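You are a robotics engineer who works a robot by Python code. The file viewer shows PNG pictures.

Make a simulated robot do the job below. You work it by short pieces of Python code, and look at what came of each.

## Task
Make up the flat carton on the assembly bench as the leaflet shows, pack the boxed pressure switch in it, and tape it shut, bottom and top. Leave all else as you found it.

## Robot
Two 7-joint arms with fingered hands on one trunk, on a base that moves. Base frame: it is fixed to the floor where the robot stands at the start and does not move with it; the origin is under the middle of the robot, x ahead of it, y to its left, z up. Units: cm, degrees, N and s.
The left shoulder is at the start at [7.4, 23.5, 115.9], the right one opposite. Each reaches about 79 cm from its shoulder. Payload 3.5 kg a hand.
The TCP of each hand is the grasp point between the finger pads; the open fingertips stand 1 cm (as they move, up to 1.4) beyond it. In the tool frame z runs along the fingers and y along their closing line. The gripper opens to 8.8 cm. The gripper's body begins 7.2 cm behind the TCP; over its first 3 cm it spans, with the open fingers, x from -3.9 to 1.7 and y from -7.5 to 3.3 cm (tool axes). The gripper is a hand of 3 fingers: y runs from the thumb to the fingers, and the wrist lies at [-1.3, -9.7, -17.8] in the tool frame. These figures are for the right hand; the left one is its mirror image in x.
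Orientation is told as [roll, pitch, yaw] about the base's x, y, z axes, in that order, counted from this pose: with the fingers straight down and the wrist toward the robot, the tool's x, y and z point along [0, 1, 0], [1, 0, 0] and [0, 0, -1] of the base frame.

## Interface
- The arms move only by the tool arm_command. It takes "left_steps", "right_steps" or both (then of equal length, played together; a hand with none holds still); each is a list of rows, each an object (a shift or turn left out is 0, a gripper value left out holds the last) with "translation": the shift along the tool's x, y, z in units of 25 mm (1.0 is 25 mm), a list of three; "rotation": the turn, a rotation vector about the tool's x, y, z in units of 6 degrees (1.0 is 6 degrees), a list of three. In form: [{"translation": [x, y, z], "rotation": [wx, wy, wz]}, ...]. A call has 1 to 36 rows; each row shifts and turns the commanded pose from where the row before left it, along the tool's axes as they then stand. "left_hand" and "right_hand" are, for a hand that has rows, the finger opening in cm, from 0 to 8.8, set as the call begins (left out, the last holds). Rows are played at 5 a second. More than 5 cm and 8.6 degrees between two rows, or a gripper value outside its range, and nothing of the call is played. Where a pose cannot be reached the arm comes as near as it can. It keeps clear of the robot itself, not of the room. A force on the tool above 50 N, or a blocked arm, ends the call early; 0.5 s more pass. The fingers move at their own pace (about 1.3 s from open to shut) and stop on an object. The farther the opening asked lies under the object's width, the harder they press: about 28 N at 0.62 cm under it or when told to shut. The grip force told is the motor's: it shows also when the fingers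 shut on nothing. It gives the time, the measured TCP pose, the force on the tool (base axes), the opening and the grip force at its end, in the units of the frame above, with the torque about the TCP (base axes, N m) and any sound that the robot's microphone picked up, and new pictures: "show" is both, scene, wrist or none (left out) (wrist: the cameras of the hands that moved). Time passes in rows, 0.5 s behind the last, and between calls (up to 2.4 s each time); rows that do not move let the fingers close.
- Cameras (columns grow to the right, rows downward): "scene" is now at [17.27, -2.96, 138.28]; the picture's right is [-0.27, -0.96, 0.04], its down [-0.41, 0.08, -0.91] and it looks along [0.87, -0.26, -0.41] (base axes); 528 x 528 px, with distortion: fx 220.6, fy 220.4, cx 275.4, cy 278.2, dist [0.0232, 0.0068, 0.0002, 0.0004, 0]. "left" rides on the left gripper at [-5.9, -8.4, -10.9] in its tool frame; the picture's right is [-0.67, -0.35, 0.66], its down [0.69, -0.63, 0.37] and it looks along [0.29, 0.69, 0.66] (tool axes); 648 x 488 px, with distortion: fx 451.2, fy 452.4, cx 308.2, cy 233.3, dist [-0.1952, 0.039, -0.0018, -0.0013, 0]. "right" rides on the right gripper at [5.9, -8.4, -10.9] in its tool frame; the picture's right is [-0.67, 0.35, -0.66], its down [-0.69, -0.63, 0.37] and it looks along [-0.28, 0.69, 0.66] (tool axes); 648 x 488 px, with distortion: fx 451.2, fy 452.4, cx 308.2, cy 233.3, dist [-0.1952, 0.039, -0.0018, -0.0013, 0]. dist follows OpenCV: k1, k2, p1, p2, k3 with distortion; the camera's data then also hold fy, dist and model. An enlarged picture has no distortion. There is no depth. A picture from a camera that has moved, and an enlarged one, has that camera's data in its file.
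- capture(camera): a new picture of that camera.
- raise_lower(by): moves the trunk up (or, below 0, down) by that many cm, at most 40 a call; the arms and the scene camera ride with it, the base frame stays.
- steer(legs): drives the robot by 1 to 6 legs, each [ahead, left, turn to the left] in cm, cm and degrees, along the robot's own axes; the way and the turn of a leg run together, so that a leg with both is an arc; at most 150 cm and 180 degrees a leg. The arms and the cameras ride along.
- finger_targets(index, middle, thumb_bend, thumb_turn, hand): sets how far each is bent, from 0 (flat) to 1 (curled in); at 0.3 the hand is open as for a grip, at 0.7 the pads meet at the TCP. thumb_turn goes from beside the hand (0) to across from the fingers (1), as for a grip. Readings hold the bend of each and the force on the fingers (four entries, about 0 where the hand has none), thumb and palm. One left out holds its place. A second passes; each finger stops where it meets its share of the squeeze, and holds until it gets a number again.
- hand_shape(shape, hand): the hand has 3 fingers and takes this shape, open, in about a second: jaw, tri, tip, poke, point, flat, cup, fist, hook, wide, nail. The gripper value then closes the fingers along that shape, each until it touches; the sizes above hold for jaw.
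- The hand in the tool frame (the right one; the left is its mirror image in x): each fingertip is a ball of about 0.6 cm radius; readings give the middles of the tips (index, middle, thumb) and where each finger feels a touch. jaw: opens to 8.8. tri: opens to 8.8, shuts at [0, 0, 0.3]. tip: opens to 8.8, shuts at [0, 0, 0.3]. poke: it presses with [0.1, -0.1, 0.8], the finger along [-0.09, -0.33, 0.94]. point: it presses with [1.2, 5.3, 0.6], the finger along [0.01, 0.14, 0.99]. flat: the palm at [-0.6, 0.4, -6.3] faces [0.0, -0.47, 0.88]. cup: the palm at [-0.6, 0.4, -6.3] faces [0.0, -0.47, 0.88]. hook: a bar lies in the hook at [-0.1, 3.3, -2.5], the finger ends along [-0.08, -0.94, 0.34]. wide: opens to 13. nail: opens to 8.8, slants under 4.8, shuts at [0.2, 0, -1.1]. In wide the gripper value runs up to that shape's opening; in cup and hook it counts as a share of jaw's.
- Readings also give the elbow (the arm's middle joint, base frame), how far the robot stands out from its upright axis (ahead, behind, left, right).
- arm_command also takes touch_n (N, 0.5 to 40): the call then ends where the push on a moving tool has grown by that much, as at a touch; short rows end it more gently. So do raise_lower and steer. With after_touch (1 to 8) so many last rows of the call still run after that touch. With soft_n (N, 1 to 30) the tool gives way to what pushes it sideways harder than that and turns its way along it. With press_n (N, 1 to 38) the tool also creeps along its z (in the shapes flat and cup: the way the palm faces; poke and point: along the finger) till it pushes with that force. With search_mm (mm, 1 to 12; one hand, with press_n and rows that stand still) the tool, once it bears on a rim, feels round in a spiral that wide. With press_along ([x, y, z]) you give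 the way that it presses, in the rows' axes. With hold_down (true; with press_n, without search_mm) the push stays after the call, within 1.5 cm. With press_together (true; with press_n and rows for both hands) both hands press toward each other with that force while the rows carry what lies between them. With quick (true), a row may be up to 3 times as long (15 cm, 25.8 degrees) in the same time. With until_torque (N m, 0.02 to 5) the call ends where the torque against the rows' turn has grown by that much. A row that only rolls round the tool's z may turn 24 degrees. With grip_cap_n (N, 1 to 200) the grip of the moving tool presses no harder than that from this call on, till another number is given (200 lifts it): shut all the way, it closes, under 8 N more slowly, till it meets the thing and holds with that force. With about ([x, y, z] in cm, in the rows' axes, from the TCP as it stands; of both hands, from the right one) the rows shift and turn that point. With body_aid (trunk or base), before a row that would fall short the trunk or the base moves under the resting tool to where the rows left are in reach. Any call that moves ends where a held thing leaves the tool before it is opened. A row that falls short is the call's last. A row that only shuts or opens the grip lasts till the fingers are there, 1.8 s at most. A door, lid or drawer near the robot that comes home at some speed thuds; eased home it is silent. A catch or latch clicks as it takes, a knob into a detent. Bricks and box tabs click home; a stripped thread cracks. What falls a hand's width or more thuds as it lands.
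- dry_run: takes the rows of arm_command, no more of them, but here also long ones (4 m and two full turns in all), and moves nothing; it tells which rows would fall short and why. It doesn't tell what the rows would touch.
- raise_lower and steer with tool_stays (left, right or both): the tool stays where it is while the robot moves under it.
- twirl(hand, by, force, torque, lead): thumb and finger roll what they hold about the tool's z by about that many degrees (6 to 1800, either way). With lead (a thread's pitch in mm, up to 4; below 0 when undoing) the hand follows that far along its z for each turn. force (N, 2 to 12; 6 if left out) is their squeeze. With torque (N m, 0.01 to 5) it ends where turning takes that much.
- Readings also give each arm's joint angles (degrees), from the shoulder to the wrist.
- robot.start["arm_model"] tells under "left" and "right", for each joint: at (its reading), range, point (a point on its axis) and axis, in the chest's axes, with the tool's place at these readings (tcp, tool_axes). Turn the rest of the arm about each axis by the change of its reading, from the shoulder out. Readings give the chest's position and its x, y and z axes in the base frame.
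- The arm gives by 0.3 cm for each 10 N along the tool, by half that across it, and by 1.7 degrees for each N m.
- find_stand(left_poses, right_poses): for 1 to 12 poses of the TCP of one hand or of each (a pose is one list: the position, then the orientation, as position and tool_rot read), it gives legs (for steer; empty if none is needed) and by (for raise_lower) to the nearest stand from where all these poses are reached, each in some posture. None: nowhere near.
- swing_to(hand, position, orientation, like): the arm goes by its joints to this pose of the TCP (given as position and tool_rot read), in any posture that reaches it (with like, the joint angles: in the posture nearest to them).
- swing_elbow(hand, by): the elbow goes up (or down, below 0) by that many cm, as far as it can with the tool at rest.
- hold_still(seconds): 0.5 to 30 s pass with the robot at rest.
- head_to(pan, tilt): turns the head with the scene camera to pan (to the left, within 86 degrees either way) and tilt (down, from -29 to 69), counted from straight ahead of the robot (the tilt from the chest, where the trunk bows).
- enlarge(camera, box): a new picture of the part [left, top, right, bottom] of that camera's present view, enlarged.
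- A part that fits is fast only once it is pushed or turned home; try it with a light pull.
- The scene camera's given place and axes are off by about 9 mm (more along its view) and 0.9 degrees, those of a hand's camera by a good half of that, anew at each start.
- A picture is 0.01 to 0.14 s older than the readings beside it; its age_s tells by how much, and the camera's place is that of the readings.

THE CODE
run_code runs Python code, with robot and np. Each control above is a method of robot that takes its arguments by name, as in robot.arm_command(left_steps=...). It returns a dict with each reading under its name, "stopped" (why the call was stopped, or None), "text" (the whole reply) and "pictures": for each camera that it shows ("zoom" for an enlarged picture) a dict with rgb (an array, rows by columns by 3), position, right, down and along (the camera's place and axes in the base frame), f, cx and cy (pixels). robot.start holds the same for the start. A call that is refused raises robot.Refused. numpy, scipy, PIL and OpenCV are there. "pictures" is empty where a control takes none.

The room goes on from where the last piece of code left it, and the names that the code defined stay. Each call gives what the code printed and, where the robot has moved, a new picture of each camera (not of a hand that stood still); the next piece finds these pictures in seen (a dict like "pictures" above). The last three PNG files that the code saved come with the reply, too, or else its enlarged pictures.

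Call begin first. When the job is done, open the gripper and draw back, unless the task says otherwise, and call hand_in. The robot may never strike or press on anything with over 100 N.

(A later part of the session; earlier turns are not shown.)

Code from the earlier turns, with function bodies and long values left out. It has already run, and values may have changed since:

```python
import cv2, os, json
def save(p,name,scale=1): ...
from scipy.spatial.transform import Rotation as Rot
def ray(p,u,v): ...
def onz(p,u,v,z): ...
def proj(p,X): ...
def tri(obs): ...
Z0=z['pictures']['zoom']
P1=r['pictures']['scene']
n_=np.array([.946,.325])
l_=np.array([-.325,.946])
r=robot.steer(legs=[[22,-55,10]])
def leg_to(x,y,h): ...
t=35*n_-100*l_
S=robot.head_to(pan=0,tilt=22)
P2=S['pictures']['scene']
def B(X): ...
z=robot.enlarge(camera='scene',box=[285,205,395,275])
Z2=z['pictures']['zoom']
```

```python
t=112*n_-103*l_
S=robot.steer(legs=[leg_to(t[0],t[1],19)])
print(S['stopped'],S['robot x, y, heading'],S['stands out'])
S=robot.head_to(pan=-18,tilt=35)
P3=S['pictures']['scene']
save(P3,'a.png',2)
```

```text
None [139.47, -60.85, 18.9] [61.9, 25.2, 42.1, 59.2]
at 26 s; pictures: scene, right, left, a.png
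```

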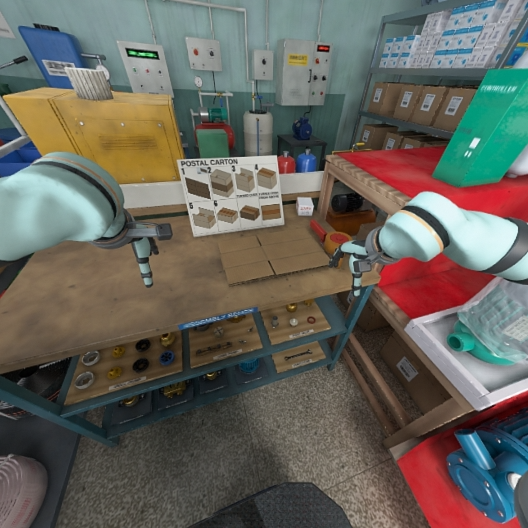

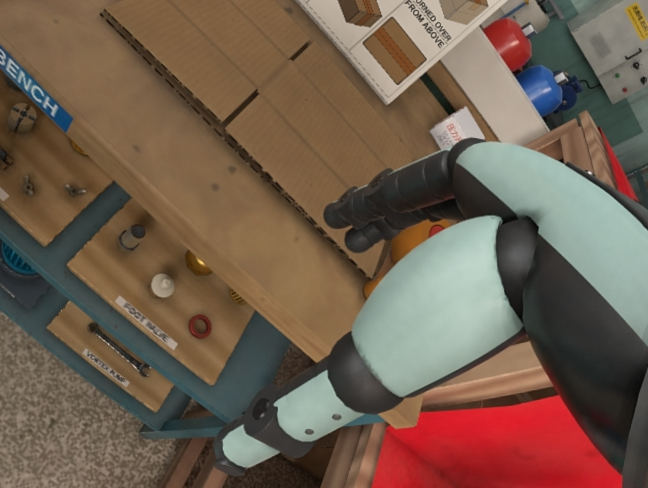

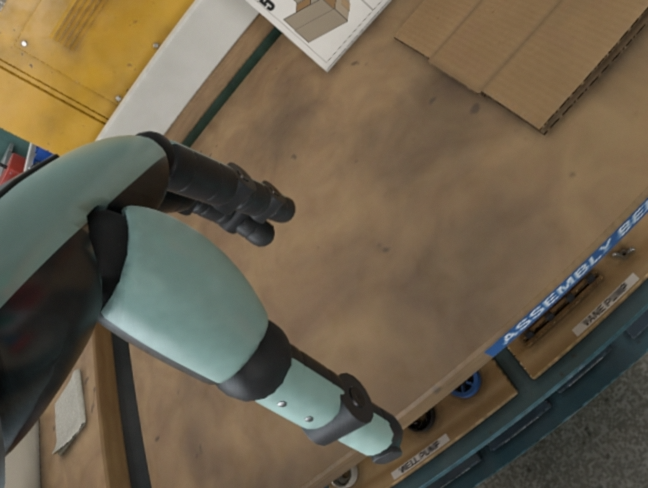

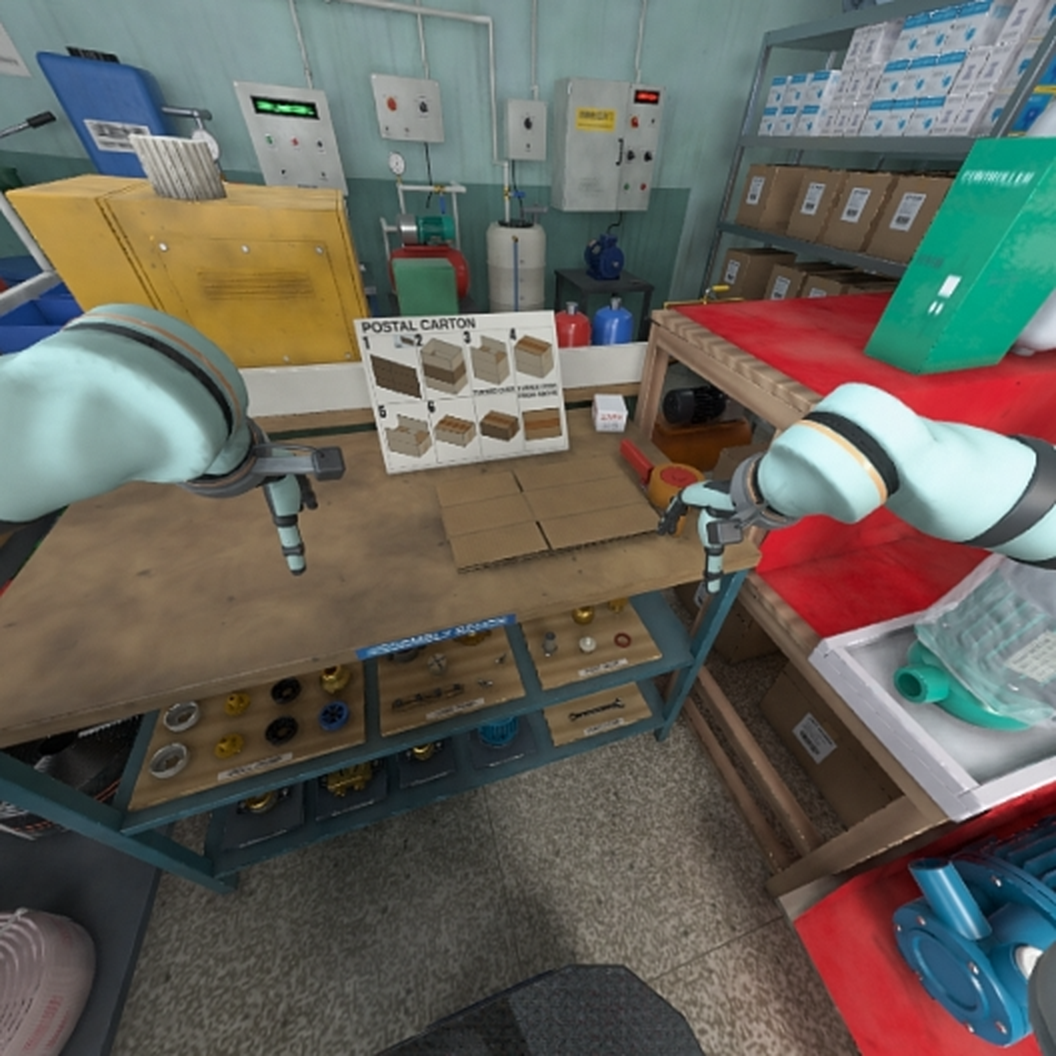

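```python
TH=np.radians(19.0)
RW=Rot.from_euler('z',TH).as_matrix()   # W axes in base
OW=RW@np.array([172.,-105.,0])
def toW(X): return RW.T@(np.array(X,float)-OW)
def toB(X): return RW@np.array(X,float)+OW
R0=np.array([[0,1,0],[1,0,0],[0,0,-1.]])
def Rrpy(rpy): return Rot.from_euler('xyz',rpy,degrees=True).as_matrix()@R0
def rpyB(R): return Rot.from_matrix(RW@R@R0.T).as_euler('xyz',degrees=True)
def rpyW(R): return Rot.from_matrix(R@R0.T).as_euler('xyz',degrees=True)
def Rax(ax,deg): 
    ax=np.array({'x':[1,0,0],'y':[0,1,0],'z':[0,0,1]}[ax] if isinstance(ax,str) else ax,float)
    return Rot.from_rotvec(ax/np.linalg.norm(ax)*np.radians(deg)).as_matrix()
def Rzy(zv,yv):
    zv=np.array(zv,float);zv/=np.linalg.norm(zv);yv=np.array(yv,float);yv-=zv*(yv@zv);yv/=np.linalg.norm(yv)
    return np.stack([np.cross(yv,zv),yv,zv],1)
def pose(h): return toW(S[h+'_position']), RW.T@Rrpy(S[h+'_tool_rot'])
def force(h): return RW.T@np.array(S[h+'_force'])
def Wp(p):
    q=dict(p); q['position']=toW(p['position'])
    for k in ('right','down','along'): q[k]=RW.T@np.array(p[k])
    return q
def cap(c='scene'): return Wp(robot.capture(camera=c)['pictures'][c])
def zoom(c,box): return Wp(robot.enlarge(camera=c,box=[int(b) for b in box])['pictures']['zoom'])
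def zoomat(X,half=40,c='scene'):
    p=cap(c);u,v=proj(p,X)[0];H,W=p['rgb'].shape[:2]
    u=np.clip(u,half,W-half);v=np.clip(v,half,H-half)
    return zoom(c,[u-half,v-half,u+half,v+half])
def upd(r):
    global S
    S=r; return r
def st(hs=('left','right')):
    if isinstance(hs,str): hs=[hs]
    for h in hs:
        p,R=pose(h)
        print(h,'p',p,'rpy',rpyW(R).round(1),'F',force(h),'M',RW.T@np.array(S[h+'_moment']),'w',S[h+'_gripper_width'],'gf',S[h+'_finger_force'],'elb',toW(S[h+'_elbow']).round(0))
    if S['stopped']: print('STOPPED',S['stopped'])
    for ln in S['text'].split('\n'):
        if ':' not in ln or ln.split(':')[0] not in S: print('  >',ln)
def basepos():
    x,y,h=S['robot x, y, heading'];return np.r_[toW([x,y,0])[:2],h-19]
def drive(x,y,h=0,**k):
    t=toB([x,y,0]);upd(robot.steer(legs=[leg_to(t[0],t[1],19+h)],**k));print('base',basepos(),S['stopped'])
def nseg(p0,Ra,p1,Rb,step,rstep):
    return max(1,int(np.ceil(max(np.linalg.norm(p1-p0)/step,np.degrees(Rot.from_matrix(Ra.T@Rb).magnitude())/rstep)-1e-6)))
def interp(p0,Ra,p1,Rb,n):
    rv=Rot.from_matrix(Ra.T@Rb).as_rotvec()
    return [(p0+(p1-p0)*i/n,Ra@Rot.from_rotvec(rv*i/n).as_matrix()) for i in range(1,n+1)]
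def torows(p0,Ra,path):
    rows=[]
    for p,R in path:
        rows.append(dict(translation=(Ra.T@(p-p0)/2.5).tolist(),rotation=(np.degrees(Rot.from_matrix(Ra.T@R).as_rotvec())/6).tolist()))
        p0,Ra=p,R
    return rows
def mkpath(h,wps,step=2.5,rstep=6,start=None):
    p0,Ra=start or pose(h);path=[]
    for p,R in wps:
        p=p0 if p is None else np.array(p,float);R=Ra if R is None else R
        path+=interp(p0,Ra,p,R,nseg(p0,Ra,p,R,step,rstep));p0,Ra=p,R
    return path
def play(paths,grip=None,pad=0,**k):
    rows={h:torows(*pose(h),pa) for h,pa in paths.items()}
    n=max(len(r) for r in rows.values())+pad
    for h in rows: rows[h]+=[dict(translation=[0,0,0],rotation=[0,0,0])]*(n-len(rows[h]))
    for i in range(0,n,36):
        a={h+'_steps':r[i:i+36] for h,r in rows.items()}
        if grip and i==0:
            for h,g in grip.items(): a[h+'_hand']=g
        upd(robot.arm_command(**a,**k))
        if S['stopped']: break
    return S
def move(h,p=None,R=None,step=2.5,rstep=6,g=None,wps=None,q=False,**k):
    play({h:mkpath(h,wps or [(p,R)],step,rstep)},grip=None if g is None else {h:g},**k)
    if not q: st(h)
def rel(h,d,**k): move(h,pose(h)[0]+np.array(d,float),**k)
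def grip(h,g,n=1,**k):
    upd(robot.arm_command(**{h+'_steps':[dict(translation=[0,0,0])]*n,h+'_hand':g},**k));st(h)
def dry(h,wps,step=4.5,rstep=8):
    rows=torows(*pose(h),mkpath(h,wps,step,rstep))
    if len(rows)>36: rows=torows(*pose(h),[(np.array(p,float),R) for p,R in wps])
    print(robot.dry_run(**{h+'_steps':rows})['text'])
def swing(h,p,R,like=None):
    k={} if like is None else dict(like=[float(x) for x in like])
    upd(robot.swing_to(hand=h,position=toB(p).tolist(),orientation=rpyB(R).tolist(),**k));st(h)
def shape(h,s): upd(robot.hand_shape(shape=s,hand=h))
def head(pan,tilt): upd(robot.head_to(pan=pan,tilt=tilt)); return Wp(S['pictures']['scene'])
st();print(basepos())
P3w=Wp(P3);Z2w=Wp(Z2)
pr=Wp(seen['right']);pl=Wp(seen['left'])
print('carton FL',tri([(pr,104,11),(pl,541,130),(P3w,458/2,567/2),(Z2w,92/2,620/2)]))
print('slot',tri([(pr,224,123),(P3w,551/2,548/2),(Z2w,346/2,612/2)]))
print('BL',tri([(pl,394,38),(P3w,433/2,481/2),(Z2w,66/2,485/2)]))
print('base front',onz(P3w,590/2,966/2,30),onz(P3w,590/2,966/2,20))
```

```text
left p [ -4.41   9.99 105.  ] rpy [ 0.1  0.1 -0.3] F [-0.54 -0.03  0.2 ] M [-0.01 -0.01  0.03] w 8.76 gf 0.1 elb [-25.  37. 116.]
right p [-15.19 -28.64 101.7 ] rpy [ 0.1  0.2 -0.2] F [ 0.06 -0.13  0.7 ] M [0.01 0.04 0.03] w 8.78 gf 0.1 elb [-44. -51. 116.]
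[-59.95   2.06  -0.1 ]
carton FL (array([11.41, -5.69, 81.63]), [0.64, 0.54, 0.42, 0.5])
slot (array([ 10.86, -22.25,  82.84]), [0.26, 0.28, 0.2])
BL (array([36.32, -4.96, 82.75]), [0.92, 0.89, 0.61])
base front [-38.77 -15.18  30.  ] [-38.26 -16.48  20.  ]
at 26 s; pictures: none, as the robot has not moved
```

```python
move('right',[-20,-22,95],R0)
drive(-48,0,0)
P4=head(-30,38)
save(P4,'a.png',2)
Z4=zoomat([22,-52,84],45);save(Z4,'b.png',2)
```

```text
right p [-20.02 -21.88  94.99] rpy [ 0.1  0.1 -0.2] F [ 0.3  -1.27  0.1 ] M [-0.02  0.02 -0.02] w 8.78 gf 0.1 elb [-41. -50. 112.]
base [-47.62  -0.16   0.1 ] None
at 31 s; pictures: scene, right, left, a.png, b.png
```

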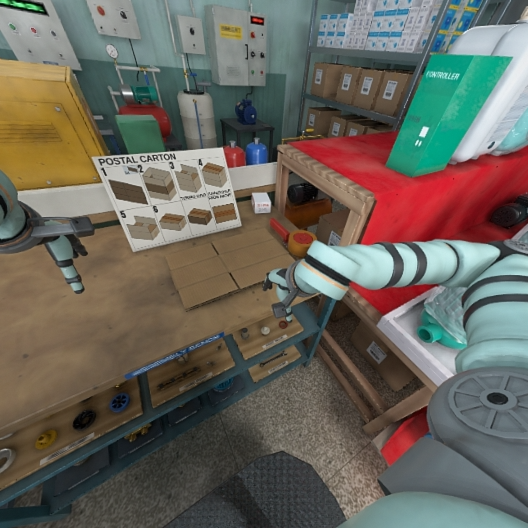

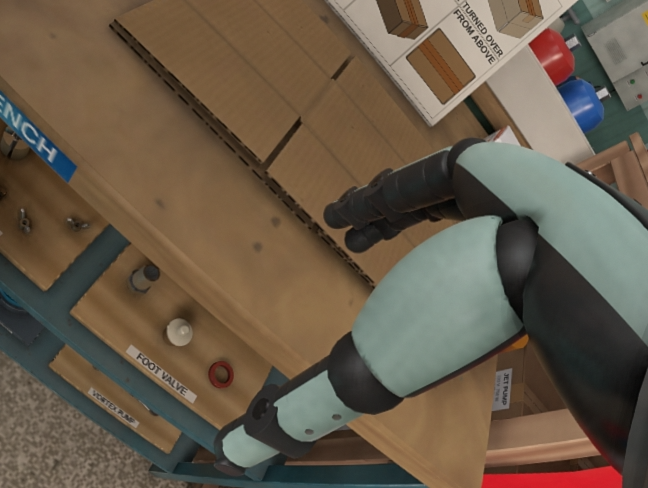

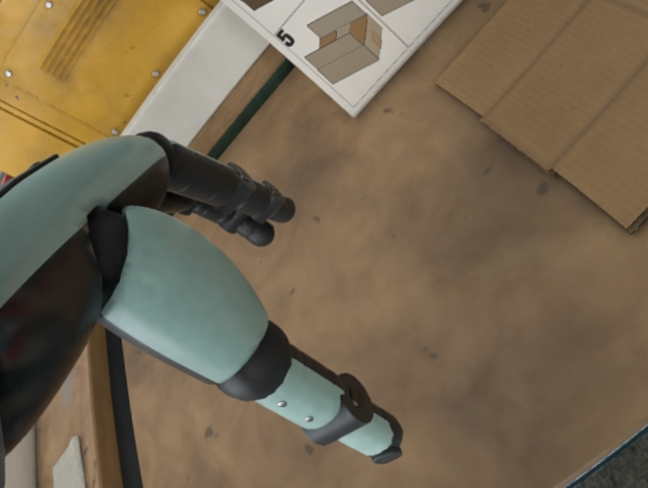

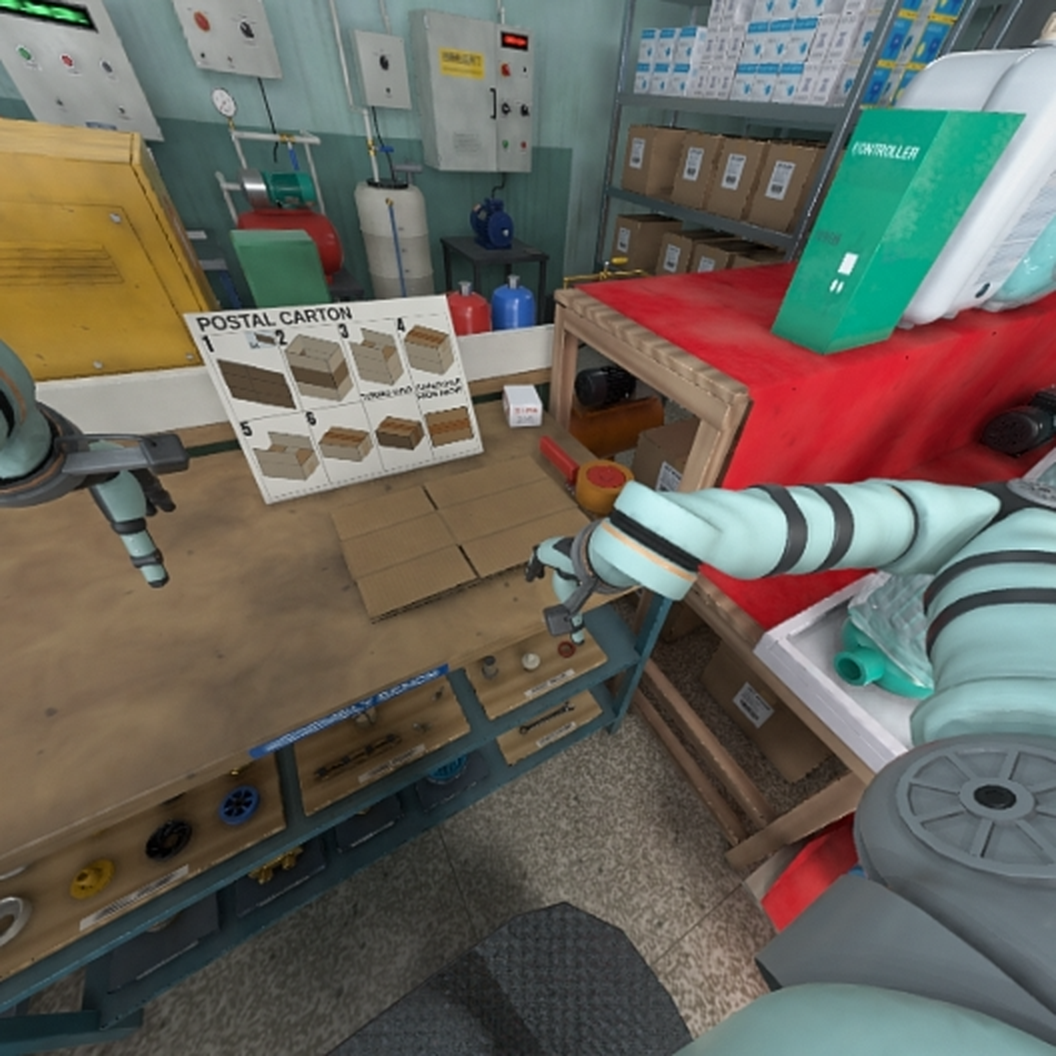

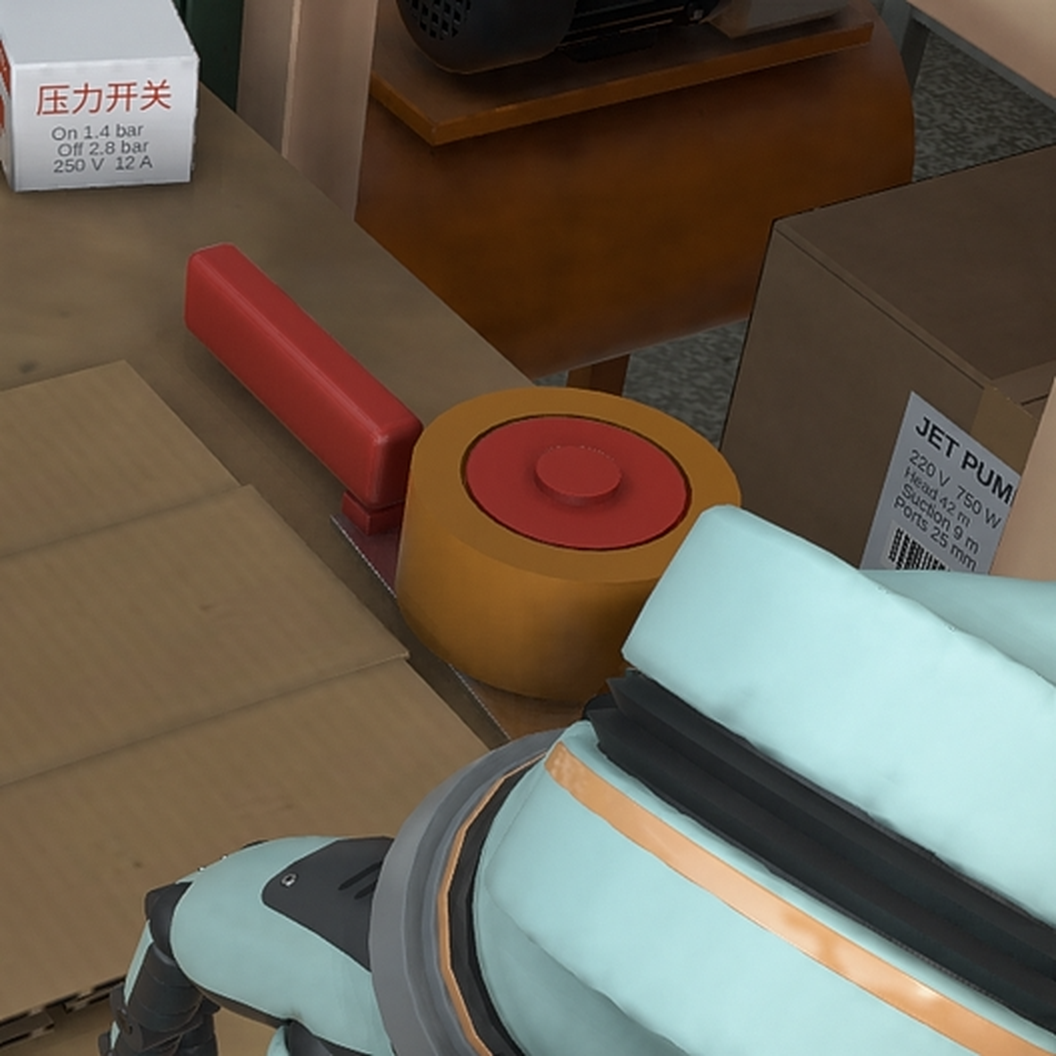

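```python
move('right',[6,-36,102],Rax('z',-50)@R0)
pr=cap('right');u,v=proj(pr,[18,-52,84])[0];print(u,v)
Zr1=zoom('right',[max(u-170,0),max(v-170,0),u+170,v+170]);save(Zr1,'a.png',2)
```

```text
right p [  5.8  -35.97 102.02] rpy [ -0.3   0.1 -50. ] F [-0.26 -0.76 -0.3 ] M [0.03 0.01 0.  ] w 8.78 gf 0.1 elb [-23. -49. 120.]
257.4557298306168 203.23479712641682
at 33 s; pictures: scene, right, a.png
```

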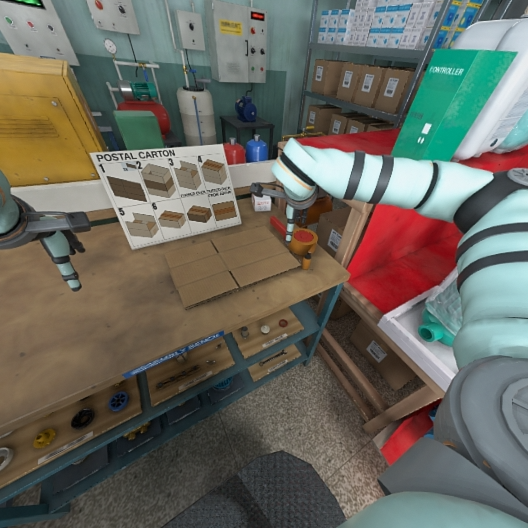

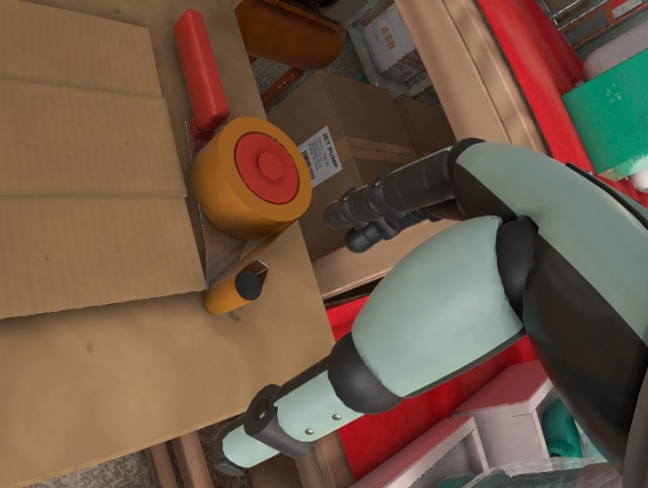

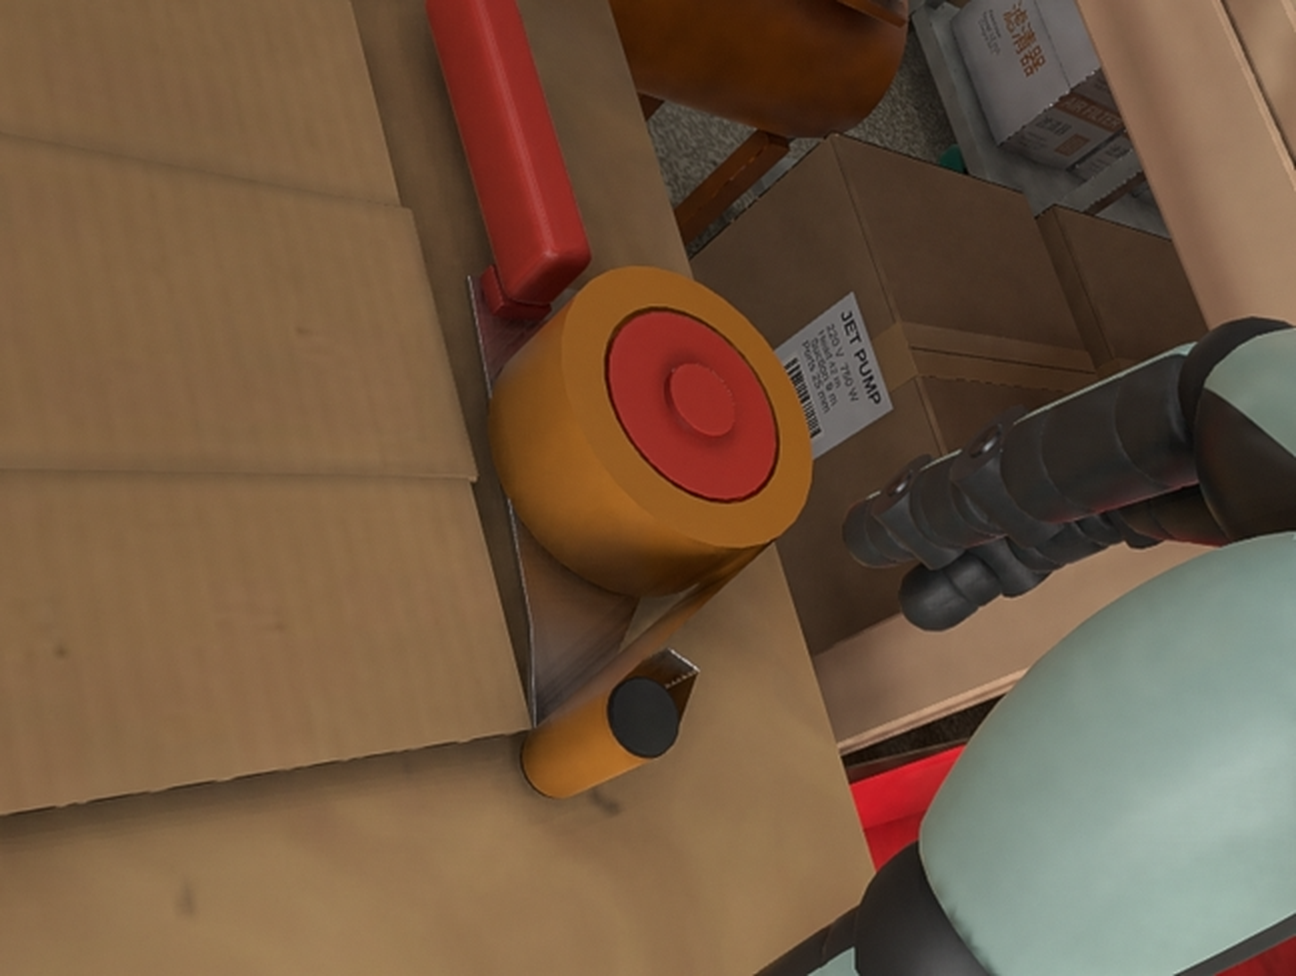

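```python
Zr2=zoom('right',[185,225,305,335]);save(Zr2,'a.png',1.5)
Zs2=zoomat([13,-49,84],25);save(Zs2,'b.png',2)
move('right',[18,-53,100],Rax('z',-40)@R0)
pr=cap('right');u,v=proj(pr,[12,-49,84])[0];print(u,v)
Zr3=zoom('right',[max(u-170,0),max(v-170,0),u+170,min(v+170,488)]);save(Zr3,'c.png',2)
```

```text
right p [ 18.11 -53.05 100.15] rpy [  0.2   0.  -40.1] F [0.13 0.38 0.5 ] M [0.01 0.02 0.  ] w 8.78 gf 0.1 elb [-19. -45. 116.]
66.8765718426605 497.39238281486604
at 36 s; pictures: scene, right, a.png, b.png, c.png
```

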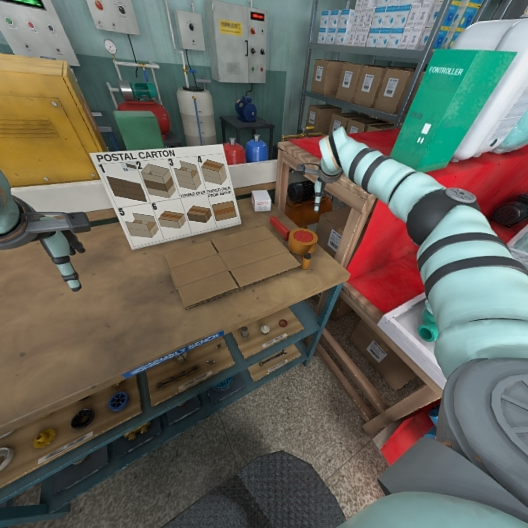

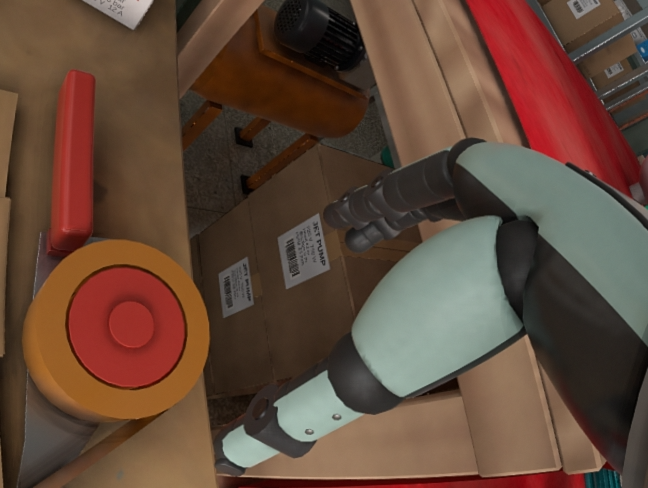

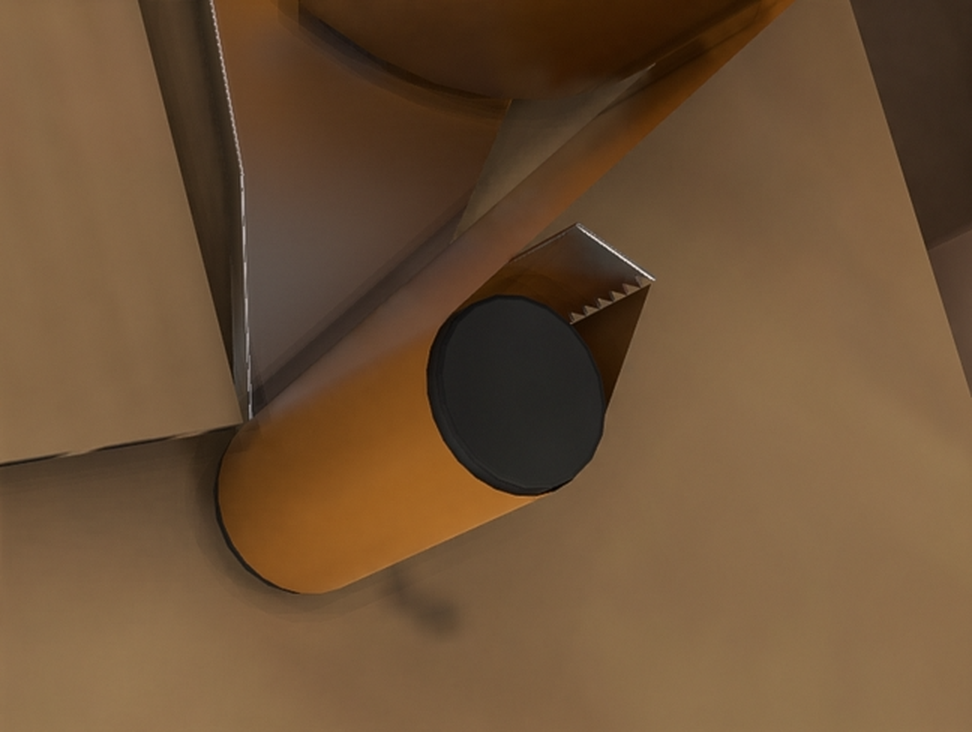

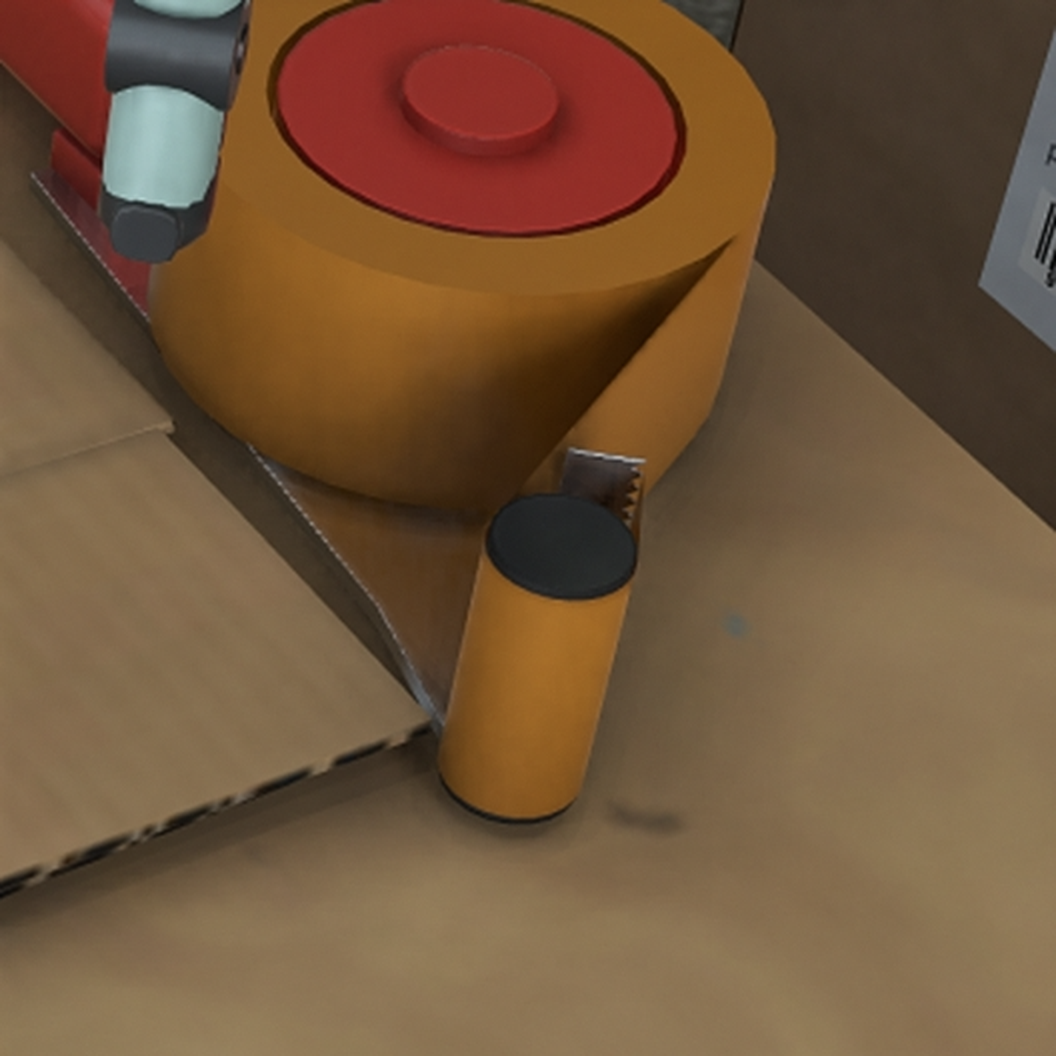

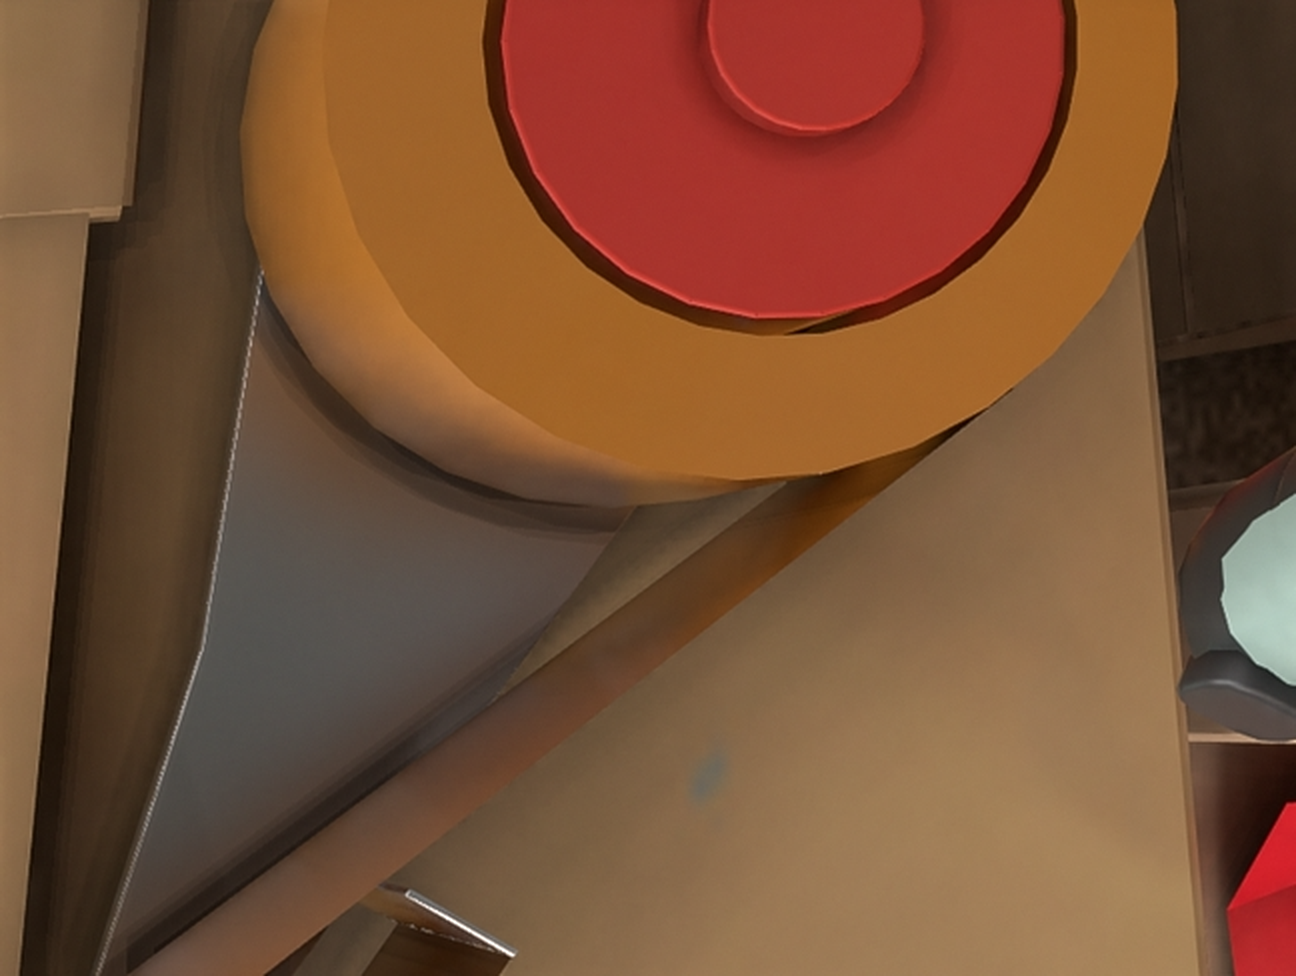

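```python
pr3=pr
move('right',[11,-50,101],Rax('z',-40)@Rax('y',20)@R0)
pr4=cap('right');u,v=proj(pr4,[14,-49,84])[0];print(u,v,pr4['position'])
Zr4=zoom('right',[max(u-130,0),max(v-130,0),u+130,min(v+130,488)]);save(Zr4,'c.png',2)
Zs4=zoomat([25,-50,84],45);save(Zs4,'b.png',2)
```

```text
right p [ 11.08 -49.87 100.99] rpy [ -0.1  19.7 -40. ] F [0.26 0.44 0.  ] M [-0.02 -0.02  0.03] w 8.77 gf 0.1 elb [-21. -47. 119.]
164.0686138501459 264.6251656978109 [ 11.73 -42.6  114.18]
at 37 s; pictures: scene, right, c.png, b.png
```

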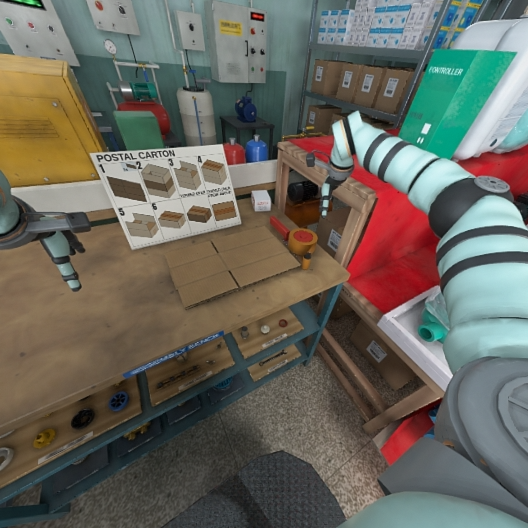

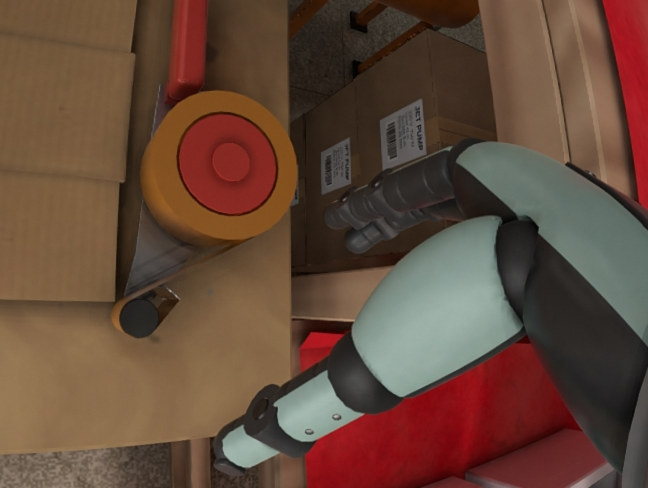

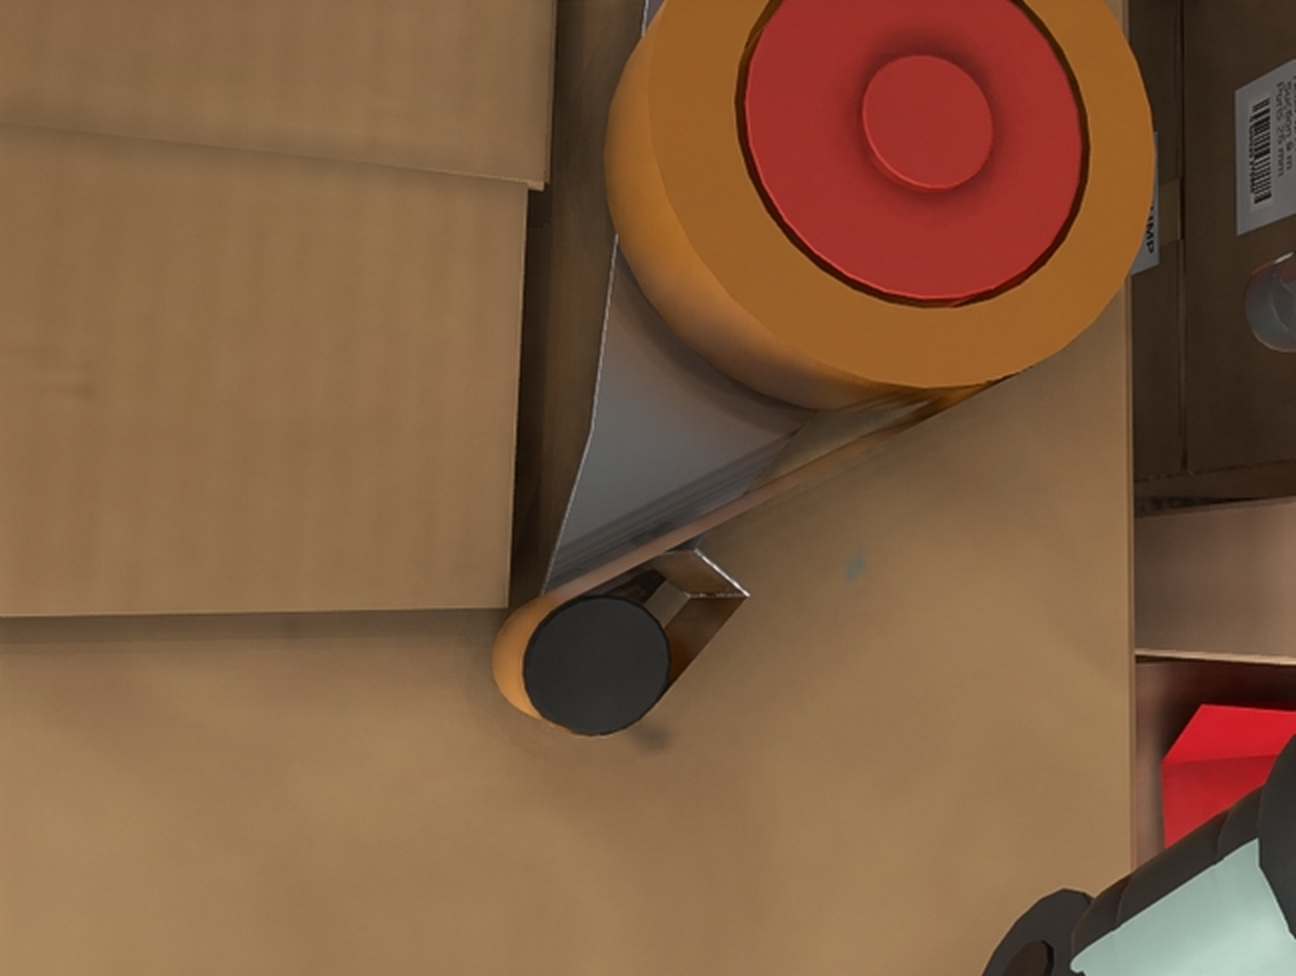

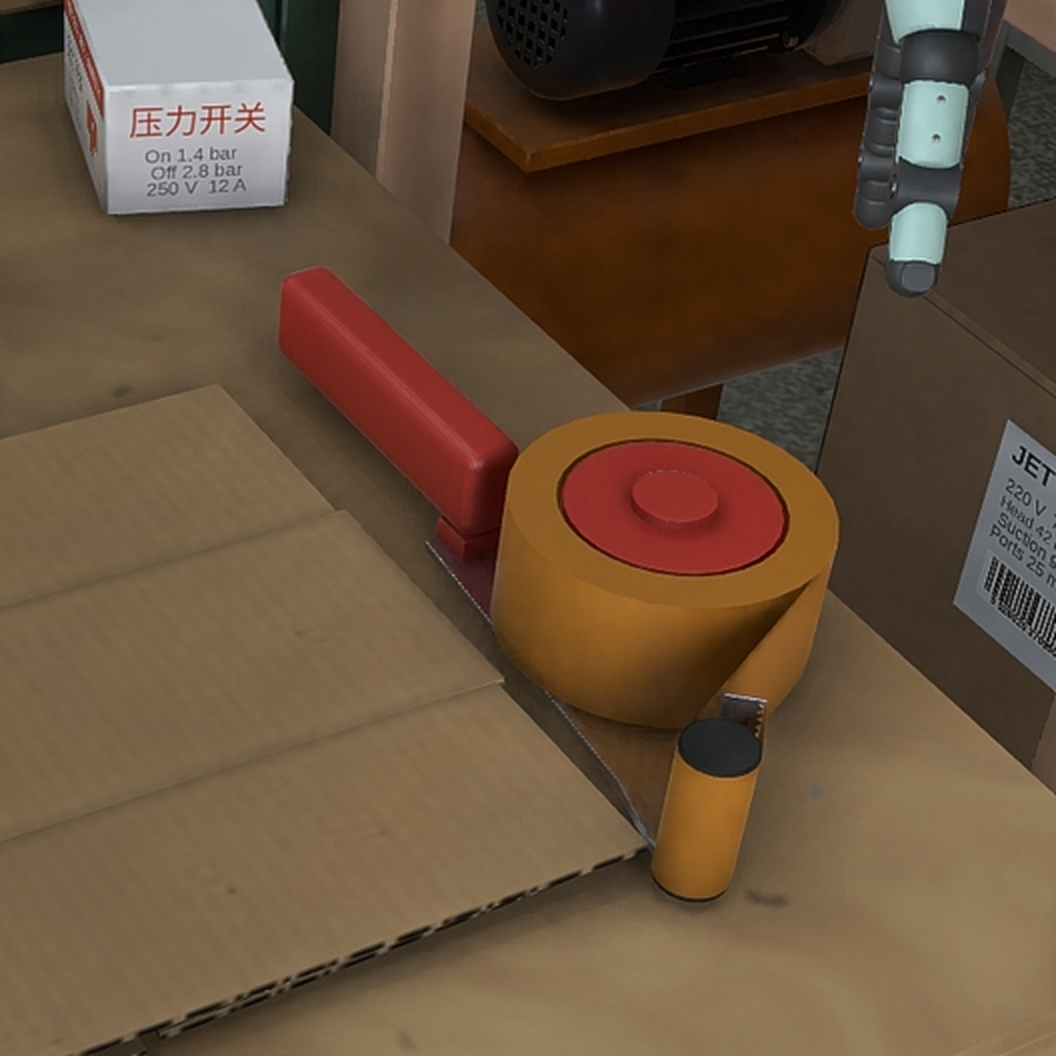

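```python
def T2(*obs): return tri([(p,u/2,v/2) for p,u,v in obs])
print('roller',T2((Zr1,643,717),(Zr4,596,665),(Zs4,720,746)))
print('hub',T2((Zr1,702,399),(Zr4,928,121),(Zs4,675,495),(pr3,264,646)))
print('bladetip',T2((Zr1,699,671),(Zr4,749,596),(Zs4,767,701)))
print('bladeroot',T2((Zr1,672,649),(Zr4,695,549),(Zs4,725,695)))
print('plate',T2((Zr1,468,277),(Zs4,426,543),(pr3,80,464),(pr4,322,168)))
print('handle end',T2((Zs4,305,272),(pr3,162,144),(pr,162,144)))
print('carton FR',T2((Zr1,527,727),(Zr4,506,607),(Zs4,643,849)))
print('carton R crease1',T2((Zr1,476,478),(Zr4,543,187),(Zs4,503,682)))
print('carton R crease2',T2((Zr1,411,209),(pr4,270,106),(Zs4,346,510)))
def ortho(p,z,x0,x1,y0,y1,s=30):
    xs=np.arange(x1,x0,-1/s);ys=np.arange(y1,y0,-1/s)
    X,Y=np.meshgrid(xs,ys,indexing='ij')
    uv=proj(p,np.stack([X.ravel(),Y.ravel(),np.full(X.size,z)],1)).reshape(*X.shape,2).astype(np.float32)
    im=cv2.remap(np.ascontiguousarray(p['rgb']),uv[...,0],uv[...,1],cv2.INTER_CUBIC)
    for x in range(int(np.ceil(x0)),int(x1)+1):
        r=int((x1-x)*s);cv2.line(im,(0,r),(14 if x%5 else 30,r),(255,255,0),1)
        if x%5==0: cv2.putText(im,str(x),(32,r+5),0,.5,(255,255,0),1)
    for y in range(int(np.ceil(y0)),int(y1)+1):
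        c=int((y1-y)*s);cv2.line(im,(c,0),(c,14 if y%5 else 30),(255,255,0),1)
        if y%5==0: cv2.putText(im,str(y),(c-12,45),0,.5,(255,255,0),1)
    for x in range(int(np.ceil(x0/5))*5,int(x1)+1,5):
        for y in range(int(np.ceil(y0/5))*5,int(y1)+1,5):
            cv2.drawMarker(im,(int((y1-y)*s),int((x1-x)*s)),(0,255,255),cv2.MARKER_CROSS,7,1)
    return im
save(np.hstack([ortho(pr3,86.6,5,45,-62,-40,25),ortho(pr4,87.4,5,45,-62,-40,25)]),'a.png')
Zc=zoomat([24,-25,82],80);save(Zc,'b.png',2)
save(ortho(Zc,82.8,0,50,-50,5,20),'c.png')
```

```text
roller (array([ 10.43, -46.93,  86.41]), [0.32, 0.16, 0.19])
hub (array([ 20.83, -52.51,  86.87]), [0.44, 0.11, 0.31, 0.24])
bladetip (array([ 11.56, -49.46,  86.39]), [0.33, 0.15, 0.2])
bladeroot (array([ 12.34, -48.52,  86.43]), [0.31, 0.17, 0.15])
plate (array([ 28.1 , -48.36,  81.46]), [0.41, 0.37, 0.14, 0.23])
handle end (array([ 38.52, -49.14,  86.26]), [0.38, 0.19, 0.19])
carton FR (array([ 11.48, -45.9 ,  81.99]), [0.23, 0.17, 0.19])
carton R crease1 (array([ 19.7 , -46.07,  82.32]), [0.28, 0.2, 0.28])
carton R crease2 (array([ 29.64, -46.01,  82.5 ]), [0.34, 0.21, 0.4])
at 37 s; pictures: a.png, b.png, c.png
```

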